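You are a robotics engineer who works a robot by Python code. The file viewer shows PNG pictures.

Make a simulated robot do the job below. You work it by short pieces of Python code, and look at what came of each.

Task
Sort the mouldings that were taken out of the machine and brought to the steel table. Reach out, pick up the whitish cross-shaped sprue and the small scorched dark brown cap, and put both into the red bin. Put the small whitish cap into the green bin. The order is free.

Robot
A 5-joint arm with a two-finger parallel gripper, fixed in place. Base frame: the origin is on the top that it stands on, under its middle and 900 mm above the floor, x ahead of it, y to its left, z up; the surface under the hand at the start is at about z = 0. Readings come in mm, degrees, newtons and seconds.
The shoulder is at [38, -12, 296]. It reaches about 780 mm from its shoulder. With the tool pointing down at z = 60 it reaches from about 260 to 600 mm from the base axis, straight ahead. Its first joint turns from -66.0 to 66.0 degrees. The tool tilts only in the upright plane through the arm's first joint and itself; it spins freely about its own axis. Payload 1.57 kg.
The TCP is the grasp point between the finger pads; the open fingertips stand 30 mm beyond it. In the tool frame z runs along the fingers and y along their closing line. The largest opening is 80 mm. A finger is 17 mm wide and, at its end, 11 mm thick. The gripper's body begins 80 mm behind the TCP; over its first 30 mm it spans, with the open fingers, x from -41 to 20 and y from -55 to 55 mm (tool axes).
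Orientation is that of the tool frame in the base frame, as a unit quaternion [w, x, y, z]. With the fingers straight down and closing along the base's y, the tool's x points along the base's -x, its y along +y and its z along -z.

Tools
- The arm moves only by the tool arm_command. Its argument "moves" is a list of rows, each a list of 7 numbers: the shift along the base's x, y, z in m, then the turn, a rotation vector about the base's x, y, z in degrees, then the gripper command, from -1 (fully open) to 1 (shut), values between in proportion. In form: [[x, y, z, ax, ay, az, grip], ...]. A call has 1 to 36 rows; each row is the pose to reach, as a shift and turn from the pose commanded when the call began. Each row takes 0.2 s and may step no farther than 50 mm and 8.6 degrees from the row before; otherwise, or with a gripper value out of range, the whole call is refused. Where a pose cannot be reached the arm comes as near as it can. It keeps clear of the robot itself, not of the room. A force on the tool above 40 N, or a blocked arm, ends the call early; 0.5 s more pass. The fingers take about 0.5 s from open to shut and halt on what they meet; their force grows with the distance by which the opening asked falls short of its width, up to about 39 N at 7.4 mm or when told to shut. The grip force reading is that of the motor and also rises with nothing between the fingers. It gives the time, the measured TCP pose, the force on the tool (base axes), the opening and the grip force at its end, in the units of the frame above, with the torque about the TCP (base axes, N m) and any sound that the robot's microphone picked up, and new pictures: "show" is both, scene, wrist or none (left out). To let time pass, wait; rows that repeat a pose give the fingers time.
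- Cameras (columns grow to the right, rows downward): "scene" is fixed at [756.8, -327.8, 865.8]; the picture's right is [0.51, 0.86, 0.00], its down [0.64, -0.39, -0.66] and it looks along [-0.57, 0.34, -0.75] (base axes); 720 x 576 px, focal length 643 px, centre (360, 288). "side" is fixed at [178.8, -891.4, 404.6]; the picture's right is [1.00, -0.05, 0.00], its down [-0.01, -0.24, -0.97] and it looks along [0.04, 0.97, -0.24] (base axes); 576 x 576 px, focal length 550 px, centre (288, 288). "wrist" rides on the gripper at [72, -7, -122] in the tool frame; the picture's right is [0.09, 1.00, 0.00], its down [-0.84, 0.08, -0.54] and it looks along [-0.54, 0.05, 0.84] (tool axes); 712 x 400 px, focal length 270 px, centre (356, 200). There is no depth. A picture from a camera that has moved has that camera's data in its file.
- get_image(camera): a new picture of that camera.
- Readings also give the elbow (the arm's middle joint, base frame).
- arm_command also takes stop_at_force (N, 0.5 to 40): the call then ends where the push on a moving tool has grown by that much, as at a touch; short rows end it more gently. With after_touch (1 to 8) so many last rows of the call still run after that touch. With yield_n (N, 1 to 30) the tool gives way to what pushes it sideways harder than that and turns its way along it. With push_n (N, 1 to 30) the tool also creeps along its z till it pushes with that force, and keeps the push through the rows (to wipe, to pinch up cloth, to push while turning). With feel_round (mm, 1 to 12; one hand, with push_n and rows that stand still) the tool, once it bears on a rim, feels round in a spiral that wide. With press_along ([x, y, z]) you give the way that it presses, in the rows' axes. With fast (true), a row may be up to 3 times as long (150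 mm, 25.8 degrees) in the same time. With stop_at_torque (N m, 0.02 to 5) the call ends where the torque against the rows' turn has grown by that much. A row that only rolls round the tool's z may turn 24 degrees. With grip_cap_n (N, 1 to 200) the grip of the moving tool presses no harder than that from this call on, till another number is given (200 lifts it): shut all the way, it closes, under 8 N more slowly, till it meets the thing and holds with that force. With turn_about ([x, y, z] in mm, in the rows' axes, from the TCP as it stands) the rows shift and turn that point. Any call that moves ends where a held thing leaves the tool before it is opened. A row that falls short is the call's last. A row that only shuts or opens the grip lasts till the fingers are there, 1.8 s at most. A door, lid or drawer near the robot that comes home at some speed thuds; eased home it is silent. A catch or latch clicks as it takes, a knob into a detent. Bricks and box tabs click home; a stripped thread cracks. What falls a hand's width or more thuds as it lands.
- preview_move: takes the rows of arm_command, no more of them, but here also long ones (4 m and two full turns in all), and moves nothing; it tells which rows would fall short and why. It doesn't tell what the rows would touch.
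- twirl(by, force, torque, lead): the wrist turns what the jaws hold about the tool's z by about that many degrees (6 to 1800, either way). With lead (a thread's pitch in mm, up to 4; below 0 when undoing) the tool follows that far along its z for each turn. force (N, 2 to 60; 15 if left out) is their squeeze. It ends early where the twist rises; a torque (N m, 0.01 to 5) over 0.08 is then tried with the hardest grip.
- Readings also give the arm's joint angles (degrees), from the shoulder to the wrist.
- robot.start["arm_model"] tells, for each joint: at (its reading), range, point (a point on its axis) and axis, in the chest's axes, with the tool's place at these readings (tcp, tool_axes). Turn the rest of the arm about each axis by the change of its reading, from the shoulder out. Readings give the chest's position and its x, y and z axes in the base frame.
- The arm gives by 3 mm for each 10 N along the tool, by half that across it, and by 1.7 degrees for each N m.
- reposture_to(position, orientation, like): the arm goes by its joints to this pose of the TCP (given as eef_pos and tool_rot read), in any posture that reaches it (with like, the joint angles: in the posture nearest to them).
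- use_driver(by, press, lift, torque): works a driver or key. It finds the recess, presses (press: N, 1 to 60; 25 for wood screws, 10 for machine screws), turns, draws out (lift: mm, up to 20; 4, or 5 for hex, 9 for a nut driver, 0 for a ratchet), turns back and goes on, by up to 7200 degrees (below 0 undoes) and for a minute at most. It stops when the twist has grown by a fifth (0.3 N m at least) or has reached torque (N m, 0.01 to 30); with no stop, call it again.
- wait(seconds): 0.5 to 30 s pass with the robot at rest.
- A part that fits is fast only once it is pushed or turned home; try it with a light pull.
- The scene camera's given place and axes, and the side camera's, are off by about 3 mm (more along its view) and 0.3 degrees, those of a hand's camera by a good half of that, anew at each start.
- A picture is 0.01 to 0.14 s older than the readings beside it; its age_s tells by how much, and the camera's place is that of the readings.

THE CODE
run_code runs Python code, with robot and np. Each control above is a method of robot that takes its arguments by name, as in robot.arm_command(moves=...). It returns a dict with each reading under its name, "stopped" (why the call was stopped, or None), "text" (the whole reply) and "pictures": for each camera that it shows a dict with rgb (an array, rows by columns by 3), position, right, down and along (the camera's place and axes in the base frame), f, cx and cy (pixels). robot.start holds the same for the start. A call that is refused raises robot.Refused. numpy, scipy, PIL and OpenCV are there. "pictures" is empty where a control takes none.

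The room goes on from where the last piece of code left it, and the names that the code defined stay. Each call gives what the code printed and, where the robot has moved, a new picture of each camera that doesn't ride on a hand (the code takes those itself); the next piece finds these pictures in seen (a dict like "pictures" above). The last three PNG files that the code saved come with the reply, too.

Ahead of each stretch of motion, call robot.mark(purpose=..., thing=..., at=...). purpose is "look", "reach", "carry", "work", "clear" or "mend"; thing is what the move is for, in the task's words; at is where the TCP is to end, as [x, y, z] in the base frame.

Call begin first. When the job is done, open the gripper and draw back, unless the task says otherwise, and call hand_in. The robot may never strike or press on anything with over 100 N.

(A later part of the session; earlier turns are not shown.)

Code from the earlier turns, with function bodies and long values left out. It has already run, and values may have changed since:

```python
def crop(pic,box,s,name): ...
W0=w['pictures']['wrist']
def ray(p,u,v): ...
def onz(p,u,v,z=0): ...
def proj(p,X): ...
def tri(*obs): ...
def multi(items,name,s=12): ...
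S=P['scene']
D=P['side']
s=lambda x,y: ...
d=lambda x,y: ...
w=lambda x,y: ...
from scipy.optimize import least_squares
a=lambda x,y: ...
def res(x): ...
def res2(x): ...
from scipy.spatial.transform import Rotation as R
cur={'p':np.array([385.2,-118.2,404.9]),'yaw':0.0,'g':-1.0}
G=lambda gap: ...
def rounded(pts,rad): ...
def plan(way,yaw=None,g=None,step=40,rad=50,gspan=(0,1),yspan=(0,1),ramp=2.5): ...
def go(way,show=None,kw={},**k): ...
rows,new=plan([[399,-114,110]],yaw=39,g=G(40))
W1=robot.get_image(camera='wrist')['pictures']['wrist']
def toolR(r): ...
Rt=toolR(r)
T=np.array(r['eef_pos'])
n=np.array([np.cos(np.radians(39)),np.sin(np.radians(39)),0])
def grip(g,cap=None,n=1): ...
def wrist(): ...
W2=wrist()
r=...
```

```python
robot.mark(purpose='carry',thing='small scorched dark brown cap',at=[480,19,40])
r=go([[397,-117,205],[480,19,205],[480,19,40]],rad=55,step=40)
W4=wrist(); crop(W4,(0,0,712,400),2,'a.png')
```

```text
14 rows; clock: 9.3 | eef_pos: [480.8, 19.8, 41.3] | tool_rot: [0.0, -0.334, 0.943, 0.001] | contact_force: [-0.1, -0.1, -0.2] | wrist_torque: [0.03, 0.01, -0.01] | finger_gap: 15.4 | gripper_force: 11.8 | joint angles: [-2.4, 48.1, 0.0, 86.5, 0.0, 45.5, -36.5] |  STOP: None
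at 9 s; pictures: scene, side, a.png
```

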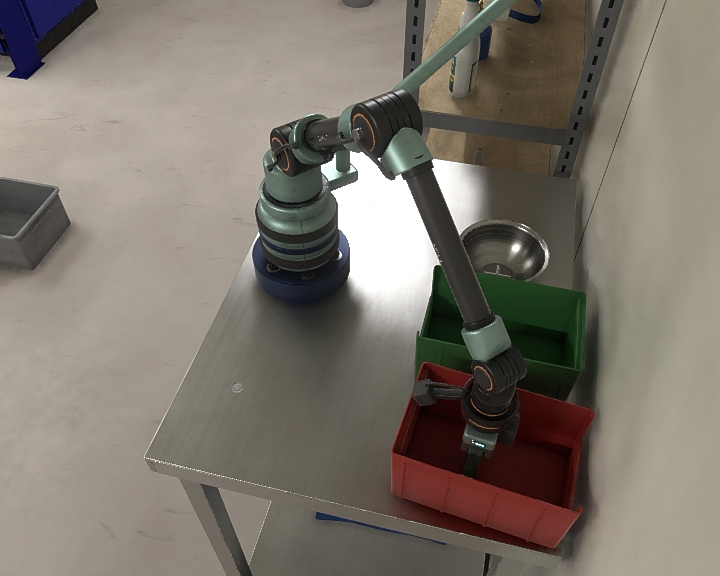

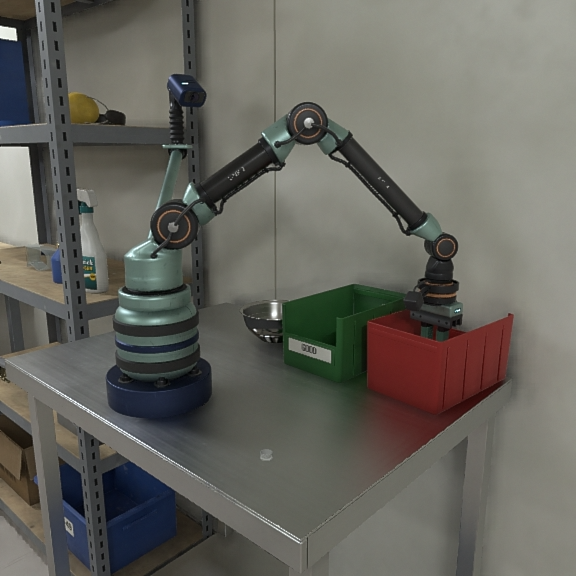

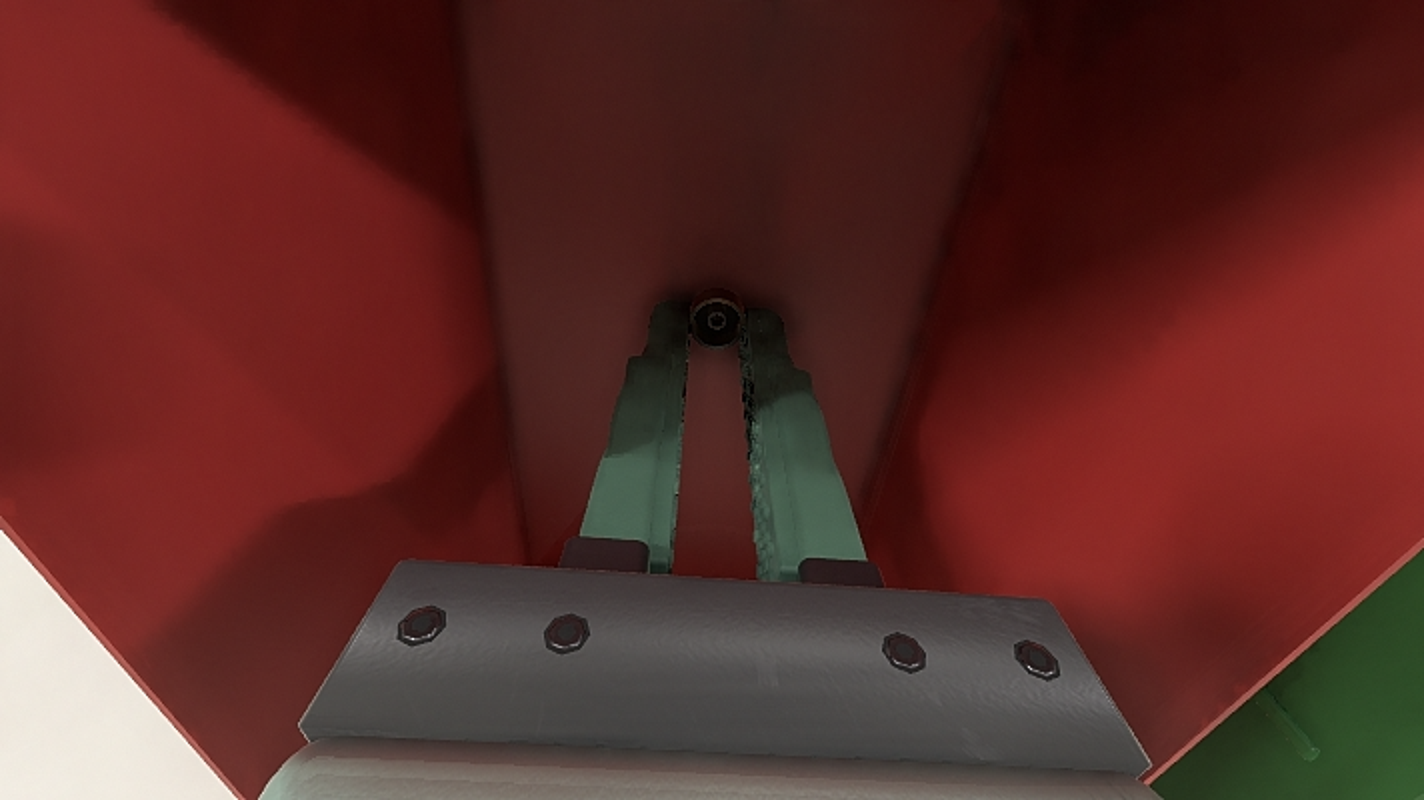

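```python
robot.mark(purpose='clear',thing='small scorched dark brown cap',at=[480,19,40])
r=grip(G(38))
W5=wrist(); crop(W5,(220,60,500,300),4,'b.png')
way=[[480,19,205],[380,-80,205],[181,-211,170],[181,-211,95]]
way=[[480,19,215],[340,-105,200],[181,-211,100]]
rows,new=plan(way,rad=[60,90],step=45)
print(robot.preview_move(moves=rows)['text'])
print((np.array(rows)[:,:3]*1000+cur['p']).round())
robot.mark(purpose='reach',thing='small whitish cap',at=[181,-211,32])
r=go(way,rad=[60,90],step=45)
W6=wrist(); crop(W6,(0,0,712,400),2,'a.png'); crop(W6,(290,90,430,190),9,'c.png')
print(proj(W6,[181,-211,5]))
```

```text
clock: 9.9 | eef_pos: [480.8, 19.9, 41.3] | tool_rot: [0.0, -0.334, 0.943, 0.001] | contact_force: [-0.6, -0.4, -0.4] | mean force: [0.07, 0.21, 0.38] | wrist_torque: [0.04, -0.01, 0.0] | finger_gap: 38.7 | gripper_force: 0.1 | joint angles: [-2.4, 48.1, 0.0, 86.5, 0.0, 45.5, -36.5] | elbow: [248.4, 8.0, 448.8] | joints allow a turn about the tool's z of: [200.0, -130.0] | chest position: [0.2, 0.2, 296.8] | chest axes: [[1.0, 0.0, 0.0], [0.0, 1.0, 0.0], [0.0, 0.0, 1.0]] STOP: None
every row is in reach
[[ 480.   19.   49.]
 [ 480.   19.   76.]
 [ 480.   19.  118.]
 [ 480.   19.  162.]
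 [ 467.    8.  201.]
 [ 436.  -20.  210.]
 [ 403.  -49.  207.]
 [ 369.  -78.  200.]
 [ 336. -104.  190.]
 [ 303. -129.  175.]
 [ 270. -152.  156.]
 [ 238. -173.  136.]
 [ 207. -194.  116.]
 [ 187. -207.  104.]
 [ 181. -211.  100.]]
15 rows; clock: 13.4 | eef_pos: [182.2, -210.1, 99.7] | tool_rot: [0.0, -0.333, 0.943, 0.001] | contact_force: [0.7, -0.3, -0.9] | wrist_torque: [-0.02, 0.01, 0.0] | finger_gap: 38.7 | gripper_force: 0.0 | joint angles: [49.1, 5.0, 0.0, 140.3, 0.0, 34.8, -88.0] |  STOP: None
[356.14174623 128.24780367]
at 13 s; pictures: scene, side, b.png, a.png, c.png
```

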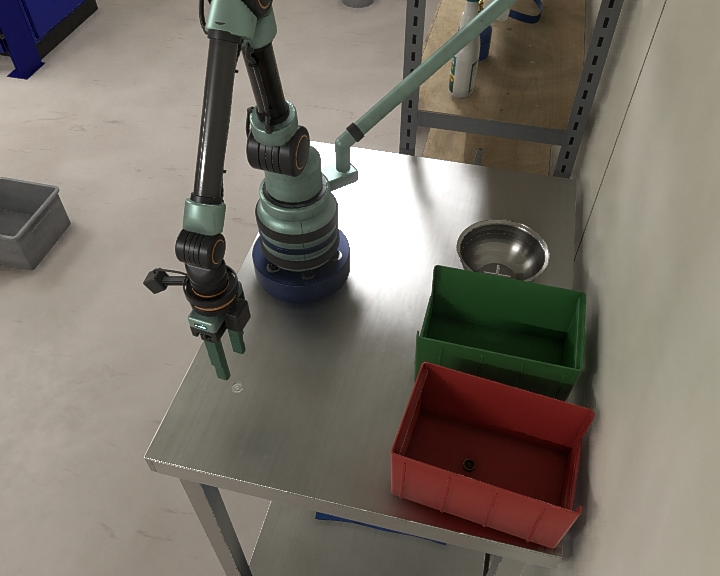

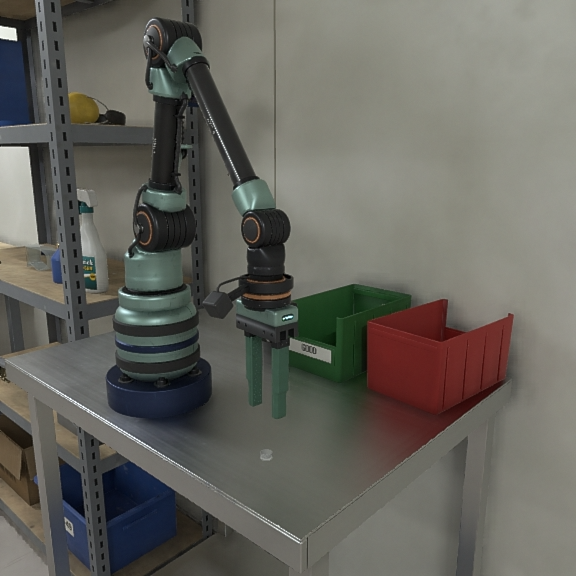

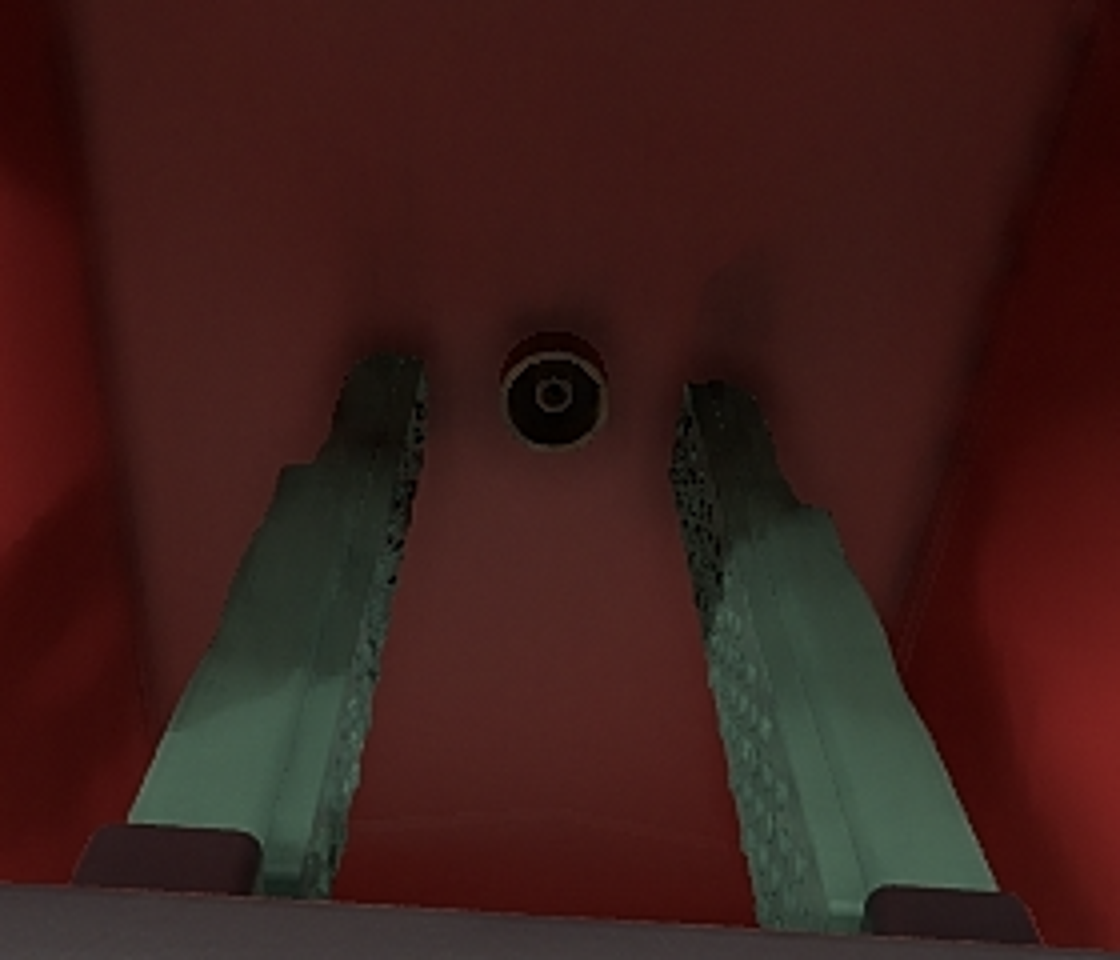

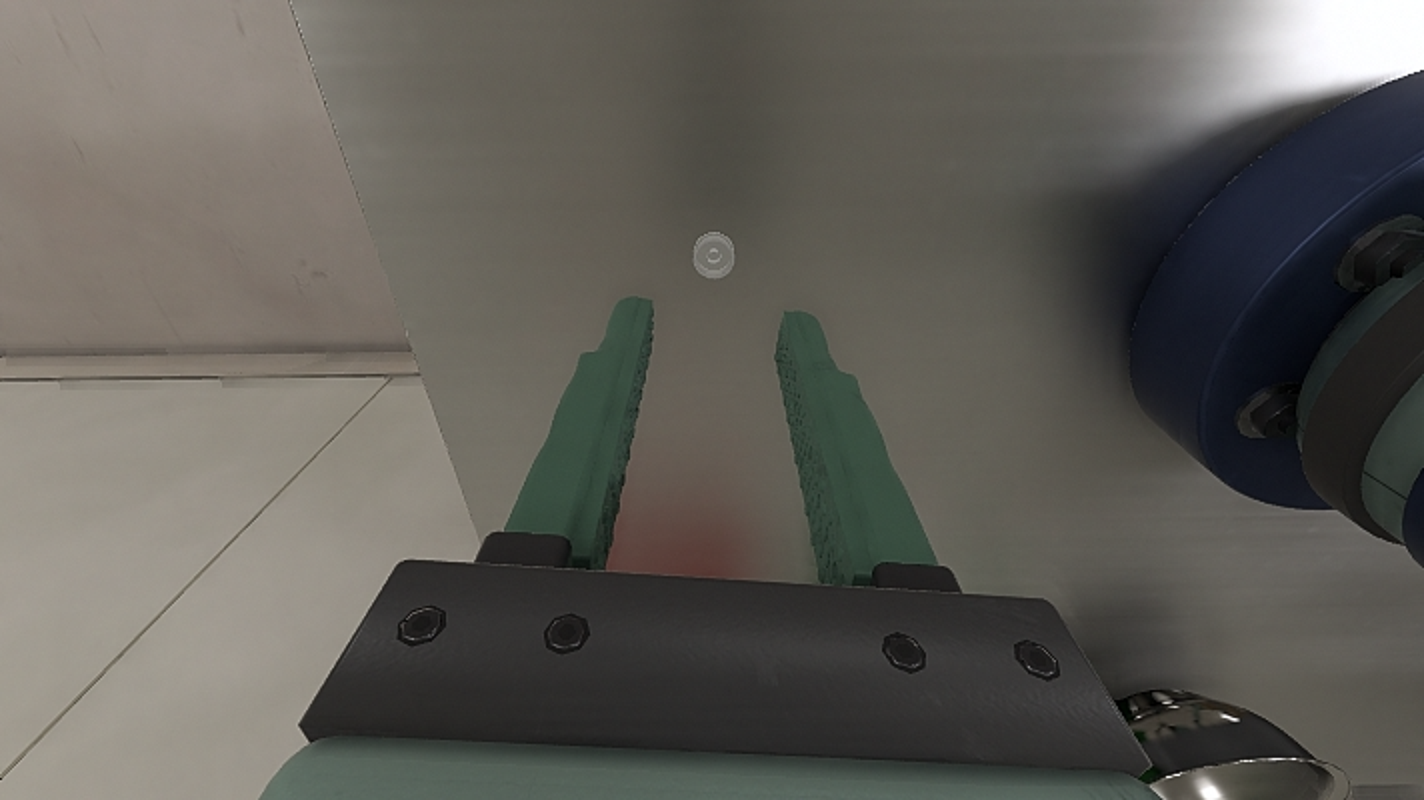

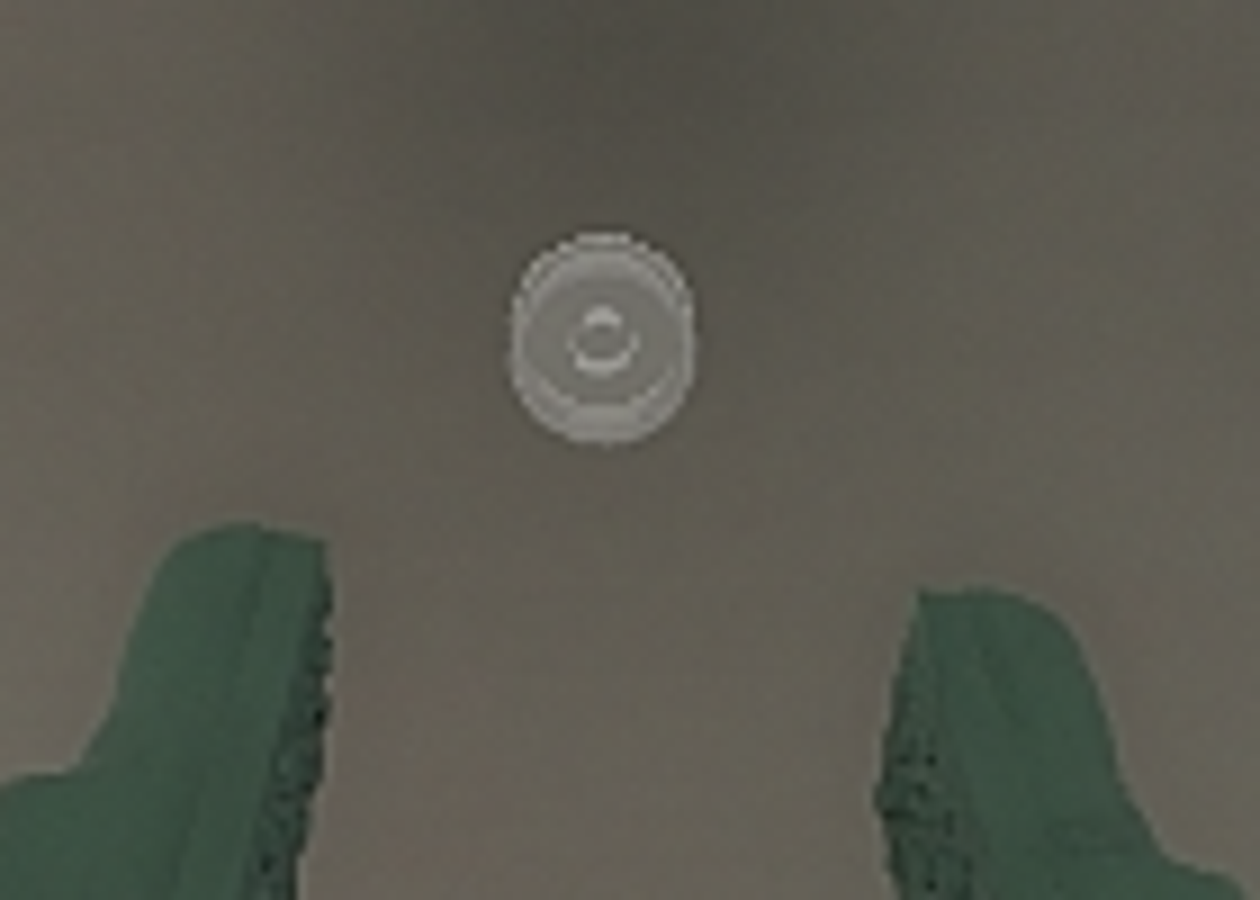

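```python
X=onz(W6,357,127.6,5); print(X)
tgt=[X[0]-0.8,X[1]-0.6,32.3]
robot.mark(purpose='reach',thing='small whitish cap',at=[round(v) for v in tgt])
r=go([tgt],step=30,ramp=2)
if r['stopped'] is None and abs(r['contact_force'][2])<4:
    r=grip(1,cap=14)
W7=wrist(); crop(W7,(290,110,430,210),8,'b.png')
crop(robot.get_image(camera='side')['pictures']['side'],(226,415,306,475),10,'c.png')
```

```text
[ 180.13691532 -210.88155259    5.        ]
4 rows; clock: 14.7 | eef_pos: [178.0, -210.8, 31.7] | tool_rot: [0.0, -0.334, 0.943, 0.0] | contact_force: [0.4, 0.2, 0.7] | wrist_torque: [0.01, -0.03, 0.03] | finger_gap: 38.7 | gripper_force: 0.0 | joint angles: [49.9, 21.8, 0.0, 139.6, 0.0, 18.7, -88.8] |  STOP: None
clock: 16.8 | eef_pos: [178.0, -210.8, 31.5] | tool_rot: [0.0, -0.334, 0.943, 0.0] | contact_force: [0.1, -0.3, 0.0] | mean force: [0.02, 0.11, -0.01] | wrist_torque: [-0.03, 0.0, -0.03] | finger_gap: 15.7 | gripper_force: 11.8 | joint angles: [49.9, 21.9, 0.0, 139.6, 0.0, 18.7, -88.9] | elbow: [100.4, -119.8, 528.3] | joints allow a turn about the tool's z of: [260.0, -80.0] | chest position: [0.2, 0.2, 296.8] | chest axes: [[1.0, 0.0, 0.0], [0.0, 1.0, 0.0], [0.0, 0.0, 1.0]] STOP: None
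at 17 s; pictures: scene, side, b.png, c.png
```

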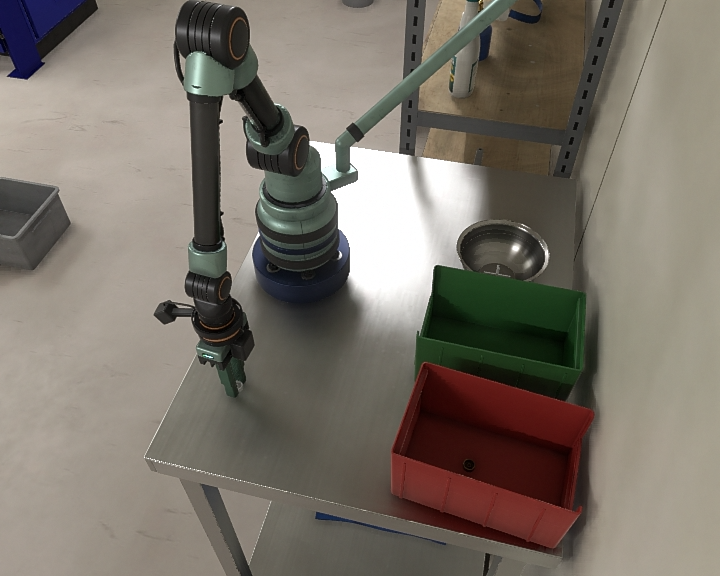

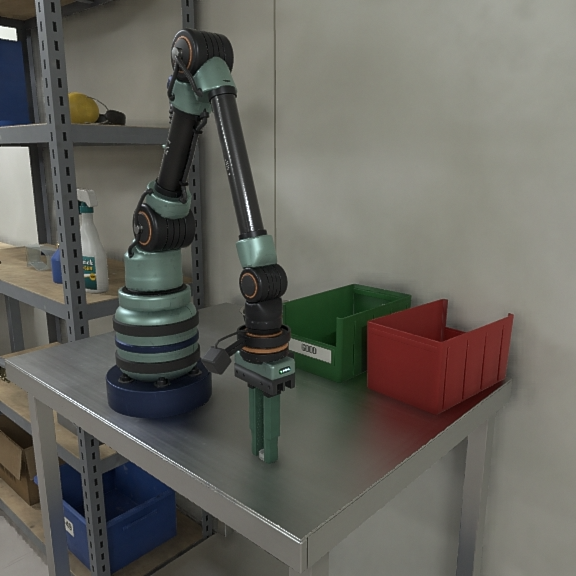

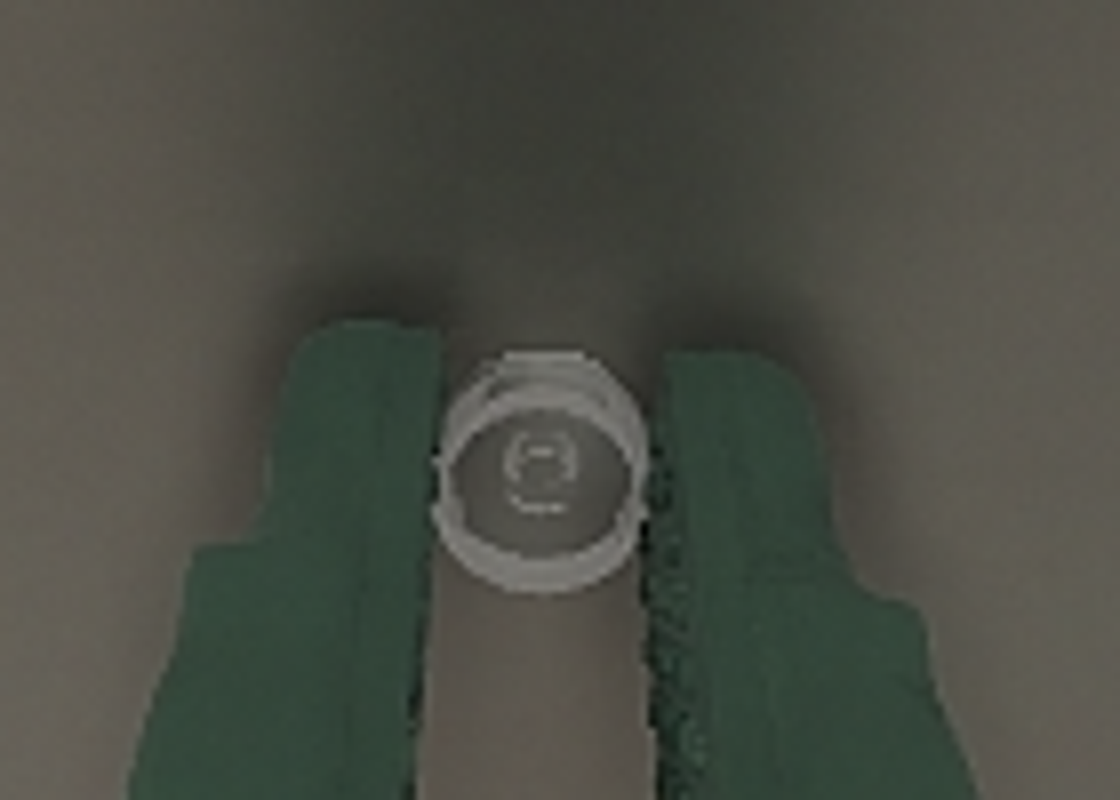

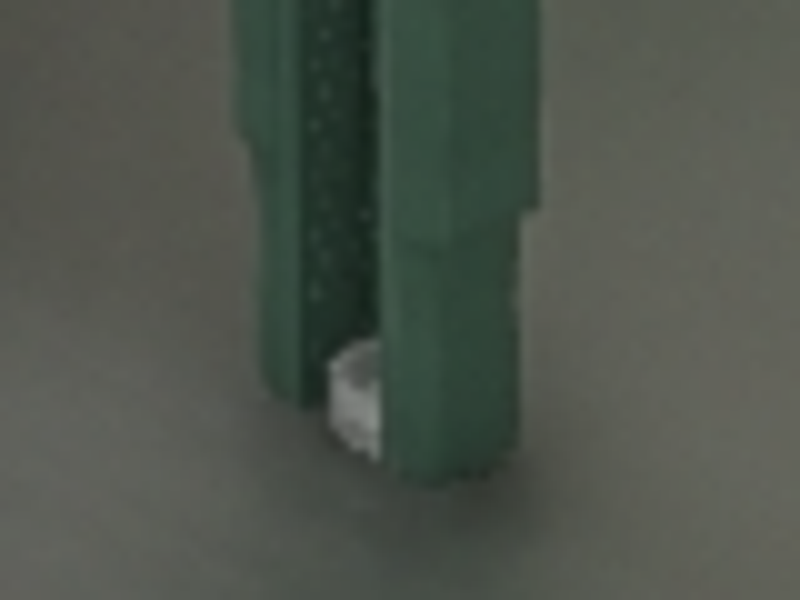

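```python
way=[[181,-213,95],[300,-50,205],[349,167,205],[349,167,38]]
rows,new=plan(way,rad=[45,90,55],step=42,yaw=44,yspan=(.1,.7))
t=robot.preview_move(moves=rows)['text'];print(t)
print((np.array(rows)[:,:3]*1000+cur['p']).round())
if 'every row' in t:
    robot.mark(purpose='carry',thing='small whitish cap',at=[349,167,38])
    r=go(way,rad=[45,90,55],step=42,yaw=44,yspan=(.1,.7))
    W8=wrist(); crop(W8,(0,0,712,400),2,'a.png')
```

```text
every row is in reach
[[ 180. -212.   41.]
 [ 181. -211.   66.]
 [ 192. -198.  101.]
 [ 212. -170.  124.]
 [ 234. -140.  144.]
 [ 256. -111.  164.]
 [ 276.  -79.  182.]
 [ 294.  -43.  194.]
 [ 308.   -5.  202.]
 [ 319.   35.  205.]
 [ 328.   76.  205.]
 [ 338.  117.  205.]
 [ 346.  154.  191.]
 [ 349.  167.  152.]
 [ 349.  167.  111.]
 [ 349.  167.   71.]
 [ 349.  167.   46.]
 [ 349.  167.   38.]]
18 rows; clock: 20.7 | eef_pos: [349.8, 167.2, 36.7] | tool_rot: [-0.002, -0.376, 0.927, 0.0] | contact_force: [-0.2, -0.9, 1.6] | wrist_torque: [-0.03, 0.02, -0.04] | finger_gap: 15.7 | gripper_force: 11.5 | joint angles: [-25.5, 34.8, 0.0, 113.0, 0.0, 32.4, -18.6] |  STOP: None
at 21 s; pictures: scene, side, a.png
```

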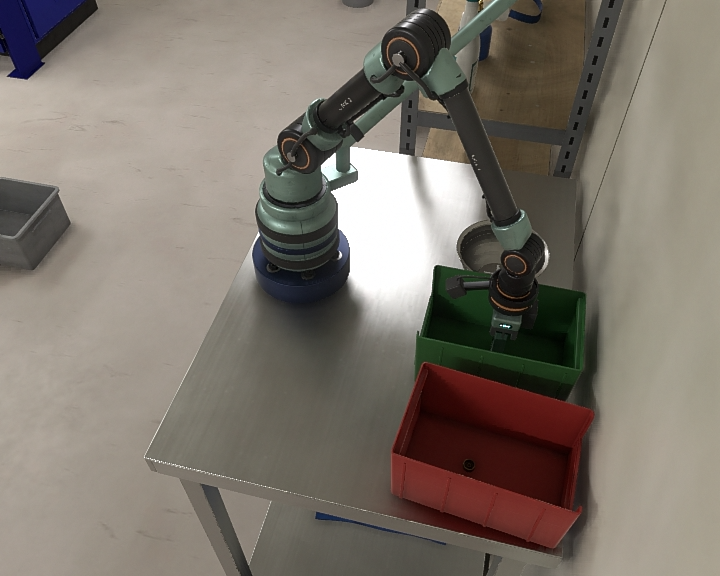

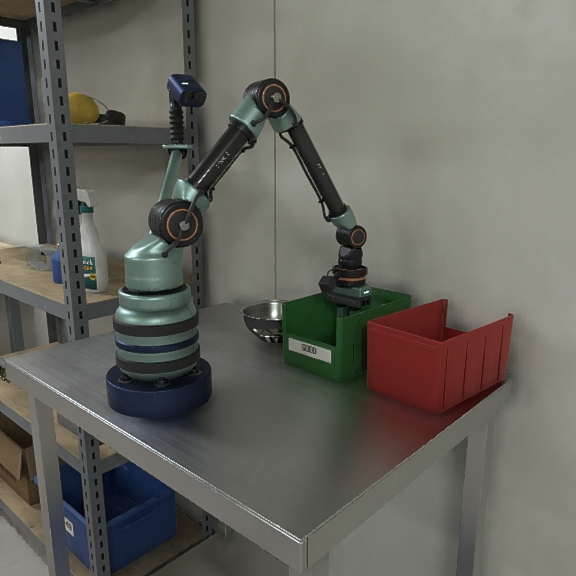

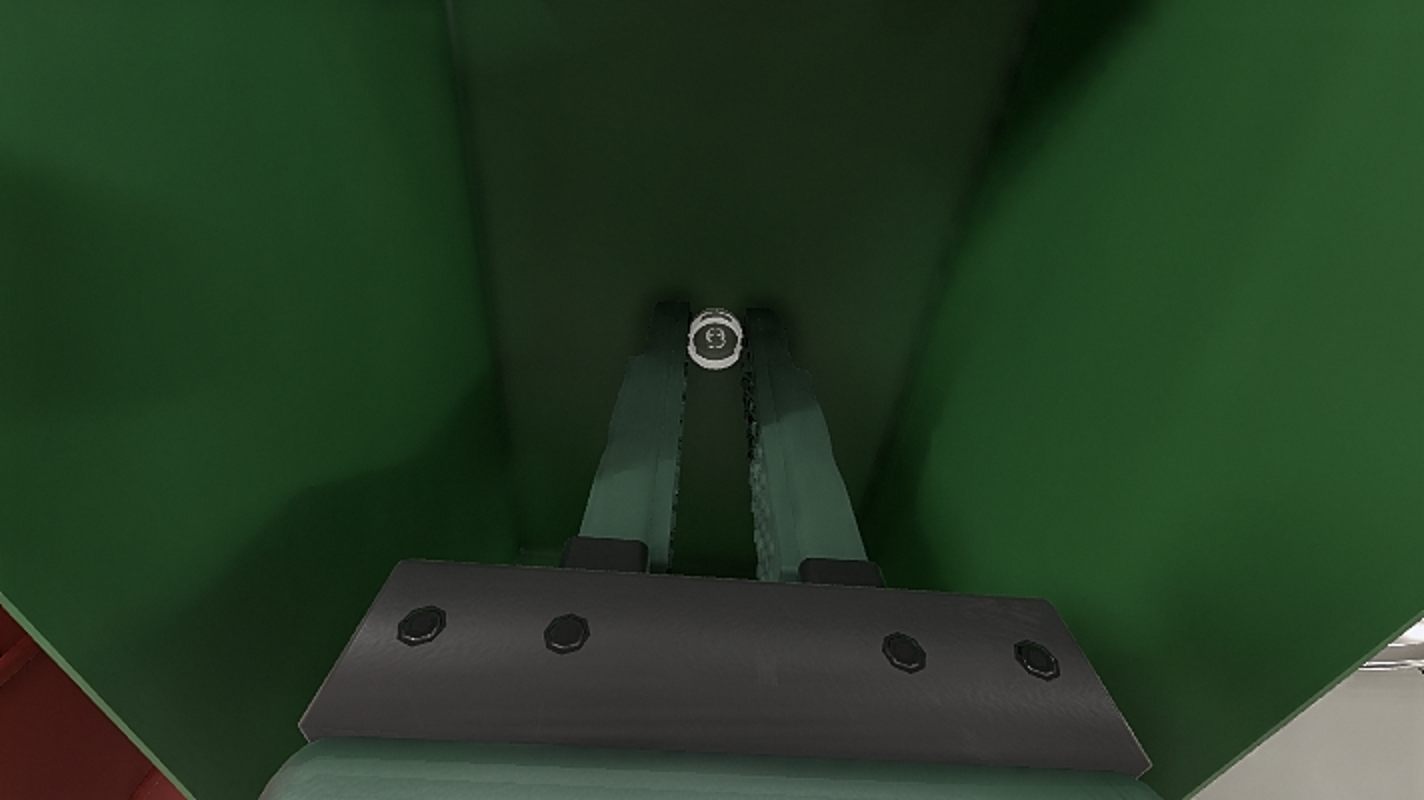

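```python
robot.mark(purpose='clear',thing='small whitish cap',at=[349,167,38])
r=grip(G(32))
W9=wrist(); crop(W9,(220,60,500,300),3,'b.png')
way=[[349,167,208],[207,294,208],[207,294,105]]
rows,new=plan(way,rad=[50,65],step=42)
t=robot.preview_move(moves=rows)['text'];print(t)
if 'every row' in t:
    robot.mark(purpose='reach',thing='whitish cross-shaped sprue',at=[207,294,40])
    r=go(way,rad=[50,65],step=42)
    W10=wrist(); crop(W10,(0,0,712,400),2,'a.png'); crop(W10,(290,80,430,190),9,'c.png')
```

```text
clock: 21.3 | eef_pos: [349.3, 166.9, 33.9] | tool_rot: [-0.002, -0.376, 0.927, 0.0] | contact_force: [-0.2, 0.6, -0.4] | mean force: [-0.43, 0.39, 1.2] | wrist_torque: [-0.04, 0.04, 0.03] | finger_gap: 31.7 | gripper_force: 0.1 | joint angles: [-25.5, 35.0, 0.0, 113.0, 0.0, 32.2, -18.6] | elbow: [185.6, 89.2, 491.8] | joints allow a turn about the tool's z of: [190.0, -150.0] | chest position: [0.2, 0.2, 296.8] | chest axes: [[1.0, 0.0, 0.0], [0.0, 1.0, 0.0], [0.0, 0.0, 1.0]] STOP: None
every row is in reach
13 rows; clock: 24.3 | eef_pos: [207.7, 296.4, 107.5] | tool_rot: [0.0, -0.375, 0.927, 0.0] | contact_force: [0.2, -0.5, -0.4] | wrist_torque: [-0.04, 0.02, -0.01] | finger_gap: 31.7 | gripper_force: 0.0 | joint angles: [-55.0, 18.3, 0.0, 120.4, 0.0, 41.3, 10.9] |  STOP: None
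at 24 s; pictures: scene, side, b.png, a.png, c.png
```

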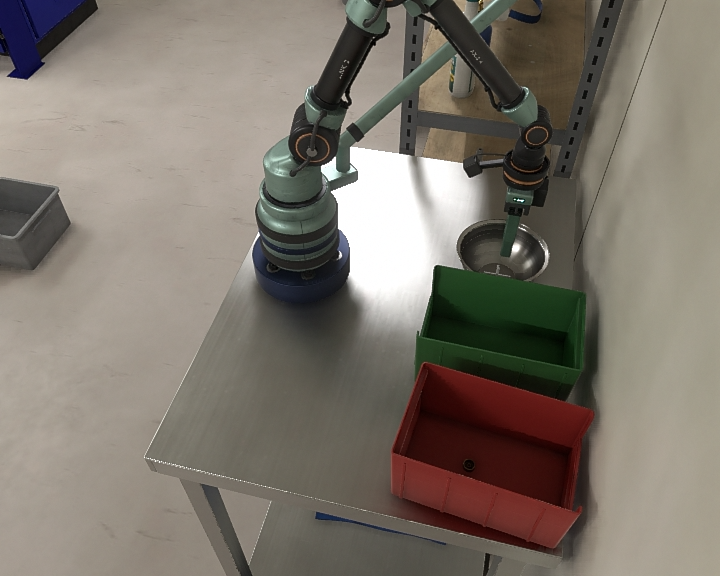

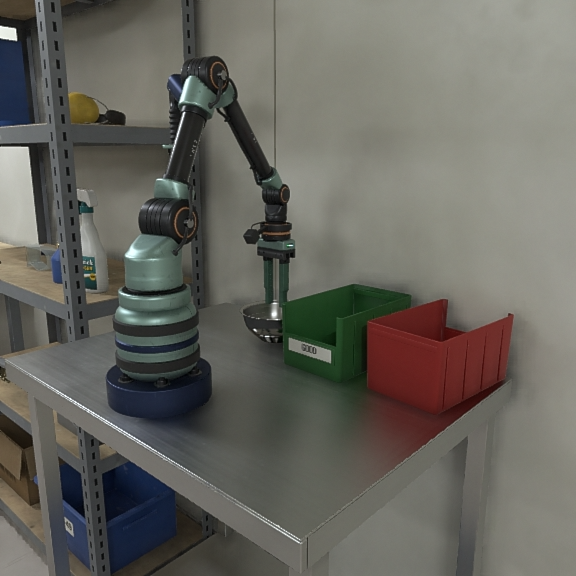

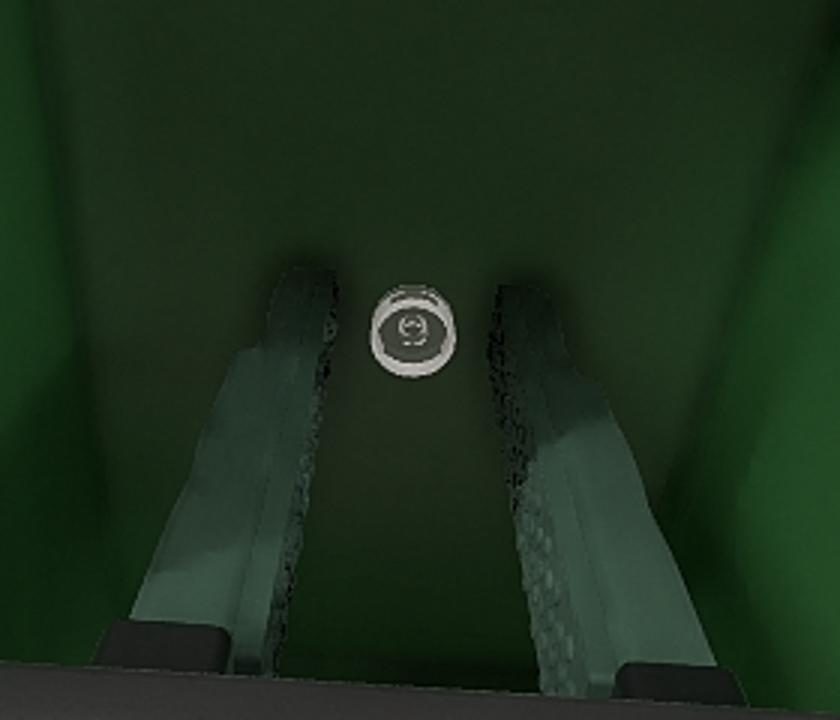

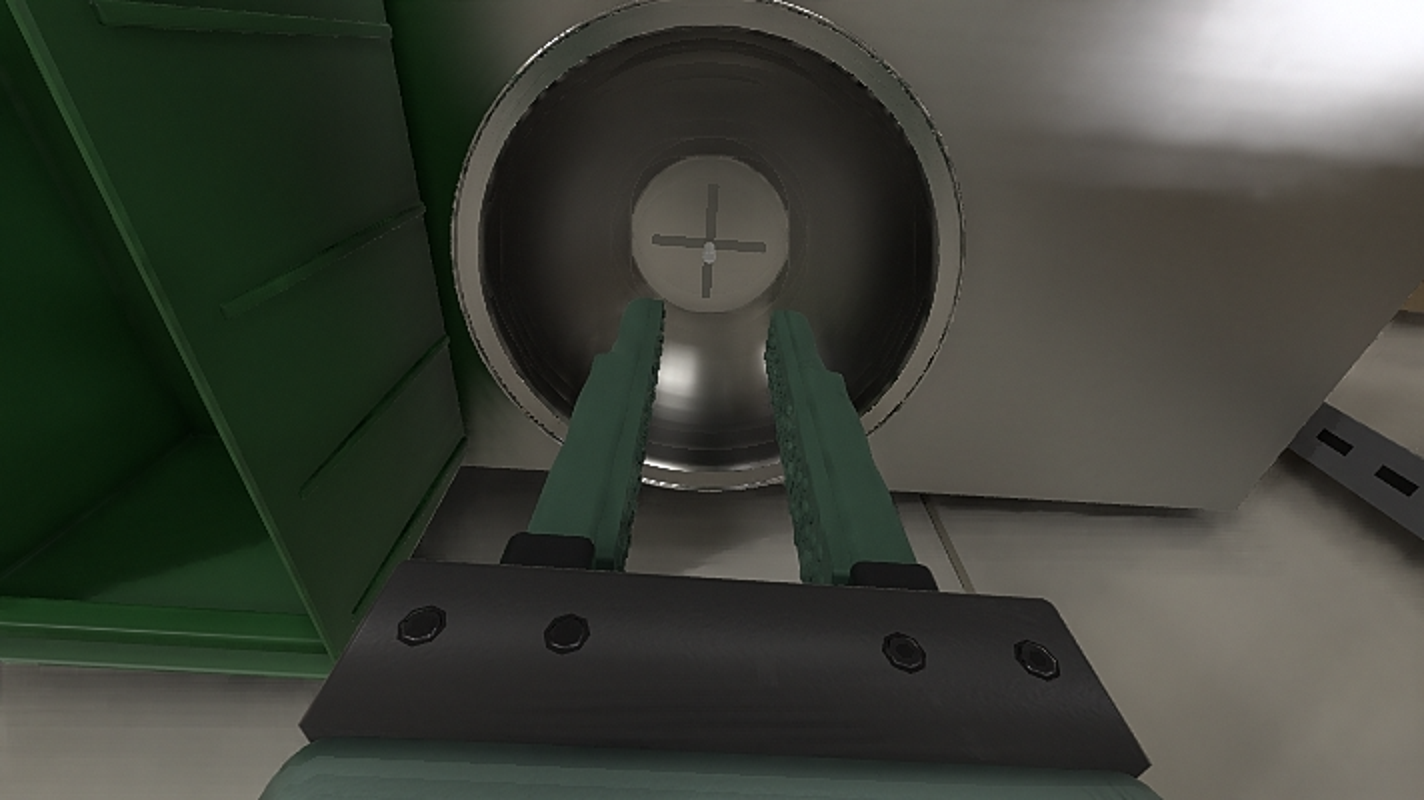

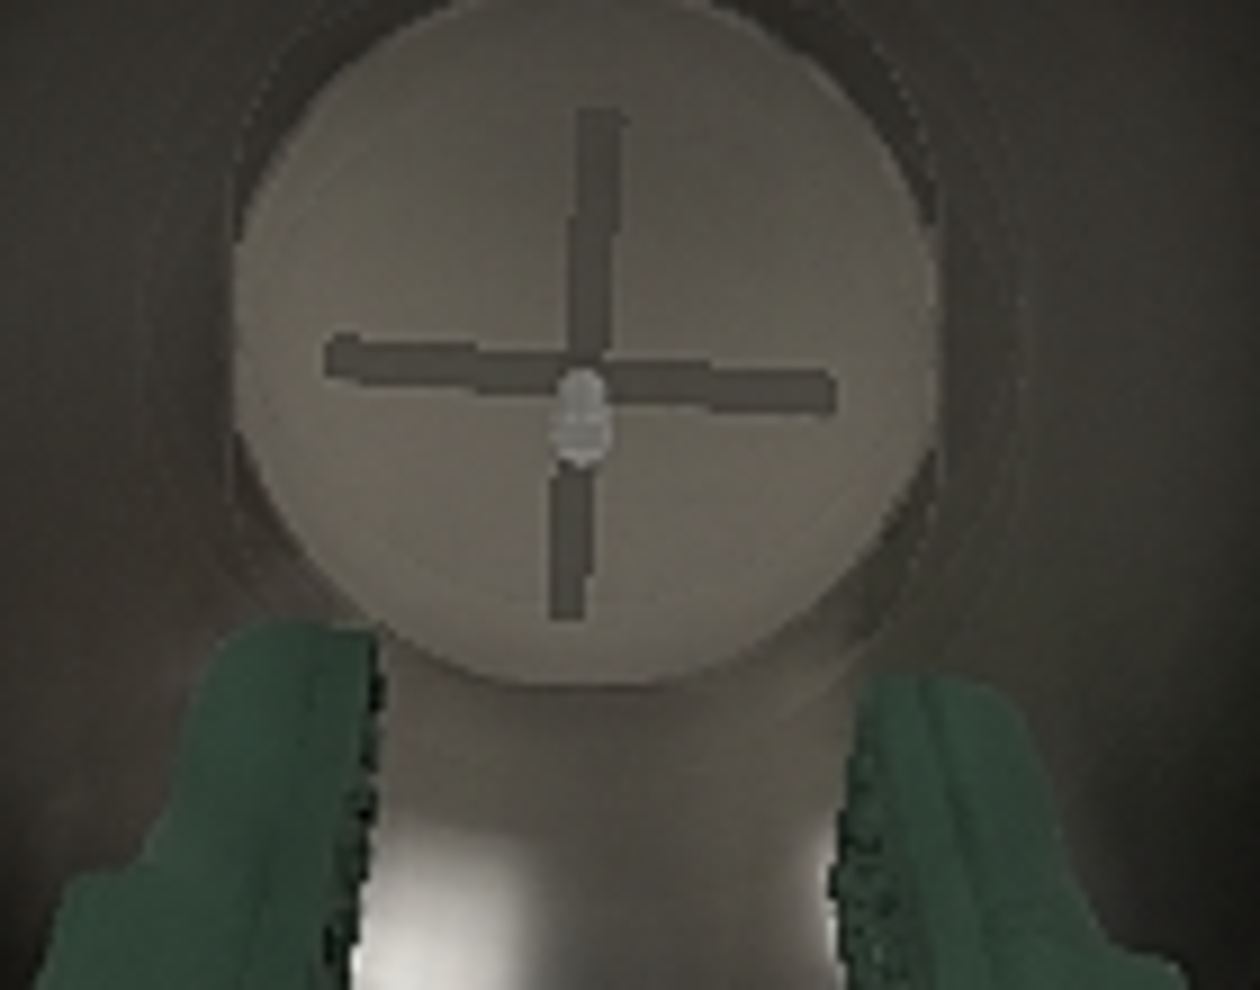

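```python
c=lambda x,y:(W10,290+x/9,80+y/9)
print('centre',tri(c(583,375),(S,497.3,274.2)))
print('near end',tri(c(602,107),(S,484,271.8)))
print('far end',tri(c(566,620),(S,510.8,276.5)))
print('top',tri(c(581,437),(S,499,267.5)))
for z in (2,4,6,8): print(z,[onz(*c(*uv),z).round(1) for uv in [(583,375),(602,107),(566,620),(324,356),(837,394)]])
for z in (15,20,25,30,35): print(z,onz(*c(581,437),z).round(1),np.linalg.norm(onz(*c(550,437),z)-onz(*c(613,437),z)).round(1))
print('floor centre',[onz(*c(588,332),z).round(1) for z in (0,2,5)])
rim=[(453,255),(965,245),(710,491),(520,62),(893,62),(520,410),(900,405)]
for z in (62,66,70):
    Q=np.array([onz(W10,u/2,v/2,z)[:2] for u,v in rim]); rr=least_squares(lambda x:np.linalg.norm(Q-x[:2],axis=1)-x[2],[207,295,80]); print(z,rr.x.round(1))
ims=np.mean([robot.get_image(camera='scene')['pictures']['scene']['rgb'].astype(float) for _ in range(2)]+[seen['scene']['rgb']],0).astype(np.uint8)
crop({'rgb':ims},(470,240,530,285),20,'a.png')
print(proj(S,[207.7,296.4,77.5]))
```

```text
centre (array([205.8, 292.5,   1.9]), [[0.3, 2.4], [-1.1, 0.2]])
near end (array([189. , 275.3,   2.7]), [[0.2, 2.4], [-1.0, 0.1]])
far end (array([223. , 310.1,   1.6]), [[0.5, 2.1], [-1.0, 0.3]])
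top (array([206. , 292.6,  19.8]), [[0.4, 2.6], [-1.1, 0.3]])
2 [array([204.8, 290.8,   2. ]), array([188. , 273.9,   2. ]), array([221.9, 308.1,   2. ]), array([221.9, 273.8,   2. ]), array([187.8, 307.7,   2. ])]
4 [array([204.4, 290.3,   4. ]), array([187.8, 273.6,   4. ]), array([221.3, 307.5,   4. ]), array([221.4, 273.5,   4. ]), array([187.5, 307.1,   4. ])]
6 [array([204. , 289.9,   6. ]), array([187.5, 273.3,   6. ]), array([220.8, 306.9,   6. ]), array([220.9, 273.2,   6. ]), array([187.3, 306.5,   6. ])]
8 [array([203.6, 289.5,   8. ]), array([187.3, 273. ,   8. ]), array([220.2, 306.3,   8. ]), array([220.3, 272.9,   8. ]), array([187. , 305.9,   8. ])]
15 [206. 292.  15.] 5.6
20 [204.9 290.8  20. ] 5.5
25 [203.8 289.6  25. ] 5.4
30 [202.7 288.3  30. ] 5.2
35 [201.7 287.1  35. ] 5.1
floor centre [array([202.2, 288.5,   0. ]), array([201.8, 288.1,   2. ]), array([201.2, 287.4,   5. ])]
62 [205.8 291.7  82.3]
66 [204.7 290.4  80.3]
70 [203.6 289.2  78.4]
[505.59356633 244.82764516]
at 24 s; pictures: a.png
```

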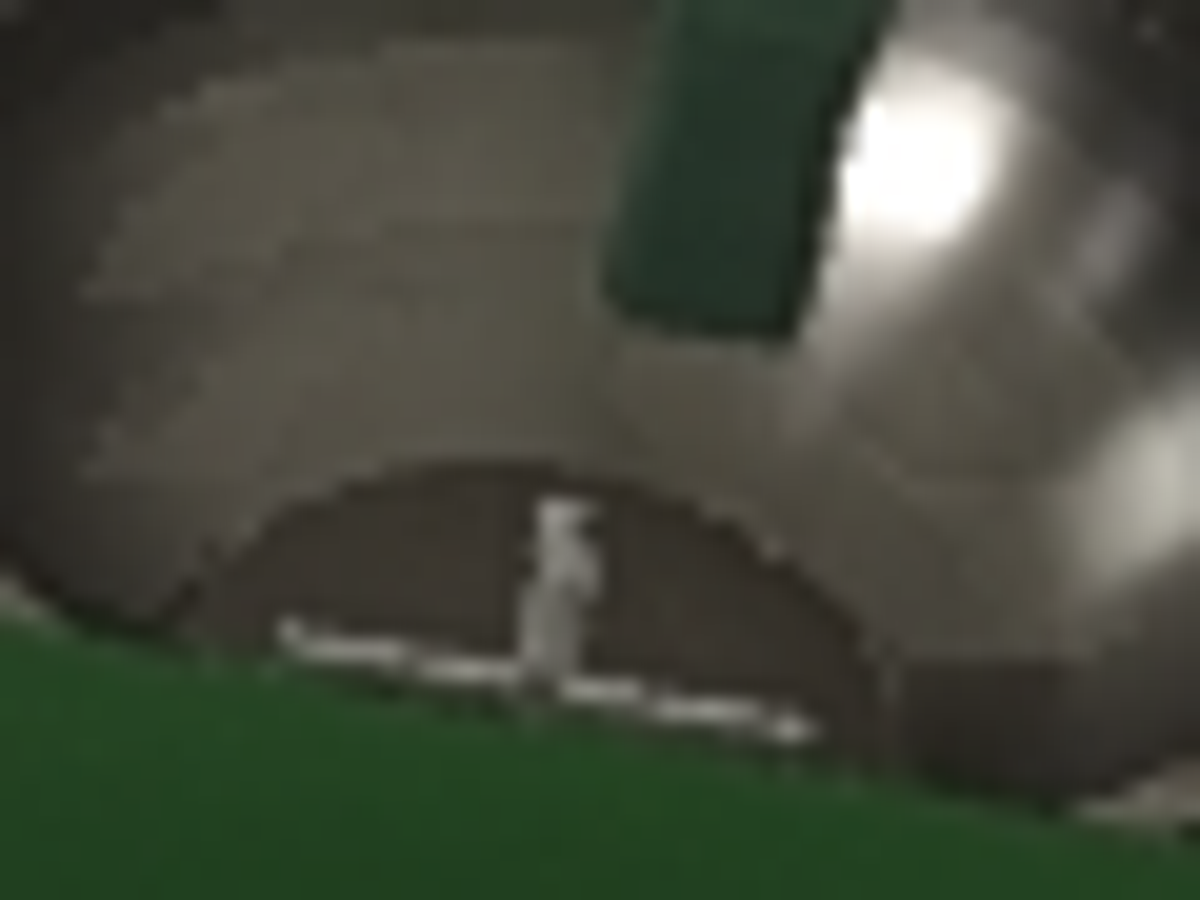

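```python
robot.mark(purpose='reach',thing='whitish cross-shaped sprue',at=[204,290,40])
r=go([[204.4,290.3,40]],step=26,ramp=2,g=G(22))
W11=wrist(); crop(W11,(290,100,430,210),9,'c.png')
print(proj(W11,[204.4,290.3,4]),proj(W11,[204.4,290.3,22]))
```

```text
4 rows; clock: 25.5 | eef_pos: [204.8, 291.5, 39.6] | tool_rot: [-0.002, -0.375, 0.927, 0.0] | contact_force: [0.3, 0.9, 0.0] | wrist_torque: [-0.01, -0.05, 0.03] | finger_gap: 21.5 | gripper_force: 0.1 | joint angles: [-55.0, 29.9, 0.0, 121.1, 0.0, 29.3, 10.9] |  STOP: None
[355.40059355 159.5877199 ] [355.32953738 172.49266917]
at 25 s; pictures: scene, side, c.png
```

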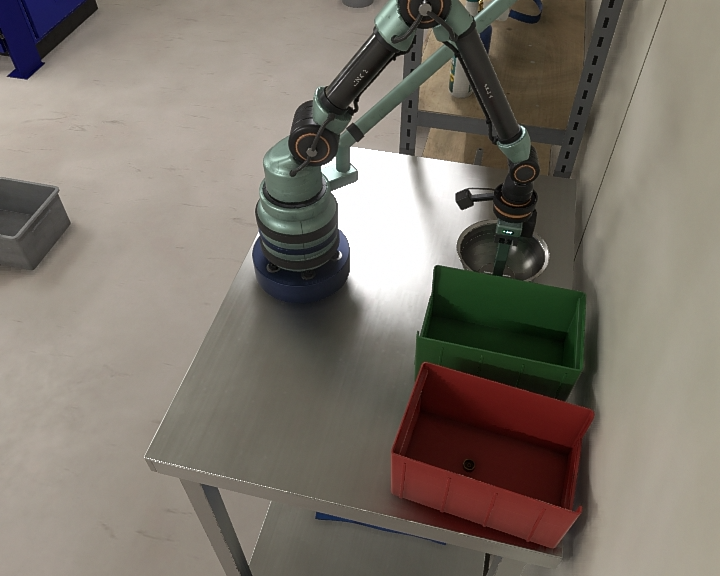

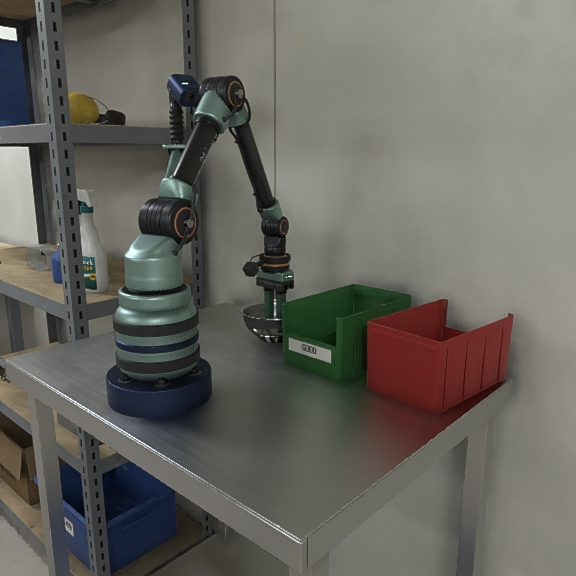

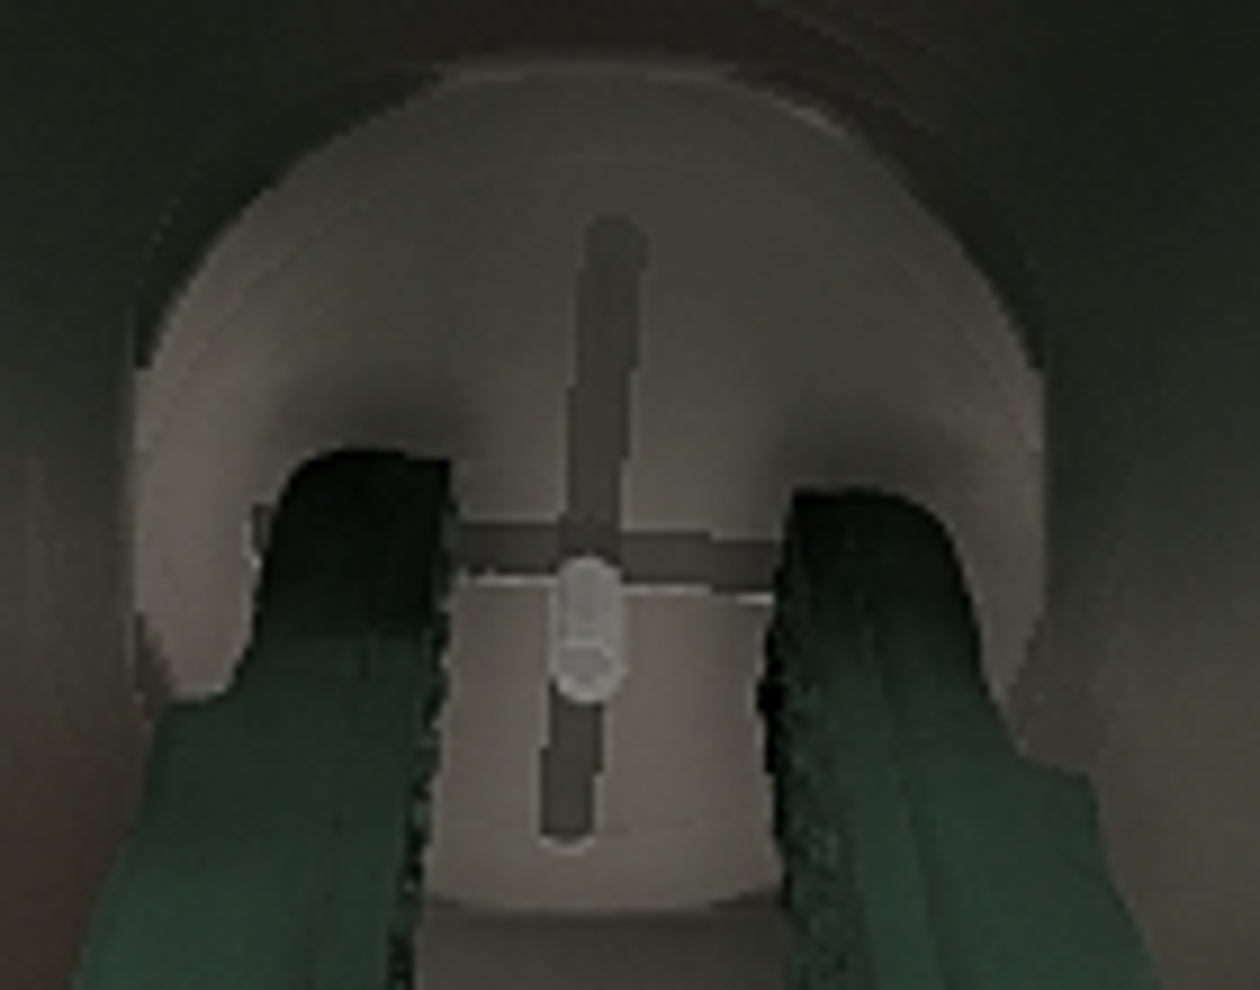

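```python
r=grip(1,cap=16)
W12=wrist(); crop(W12,(290,100,430,210),9,'c.png')
```

```text
clock: 27.0 | eef_pos: [204.8, 291.4, 39.2] | tool_rot: [-0.002, -0.375, 0.927, 0.0] | contact_force: [-0.1, -0.7, -0.4] | mean force: [0.02, -0.05, 0.12] | wrist_torque: [-0.04, 0.02, 0.04] | finger_gap: 3.6 | gripper_force: 17.1 | joint angles: [-55.0, 29.9, 0.0, 121.1, 0.0, 29.2, 10.9] | elbow: [109.2, 154.5, 508.9] | joints allow a turn about the tool's z of: [160.0, -180.0] | chest position: [0.2, 0.2, 296.8] | chest axes: [[1.0, 0.0, 0.0], [0.0, 1.0, 0.0], [0.0, 0.0, 1.0]] STOP: None
at 27 s; pictures: scene, side, c.png
```

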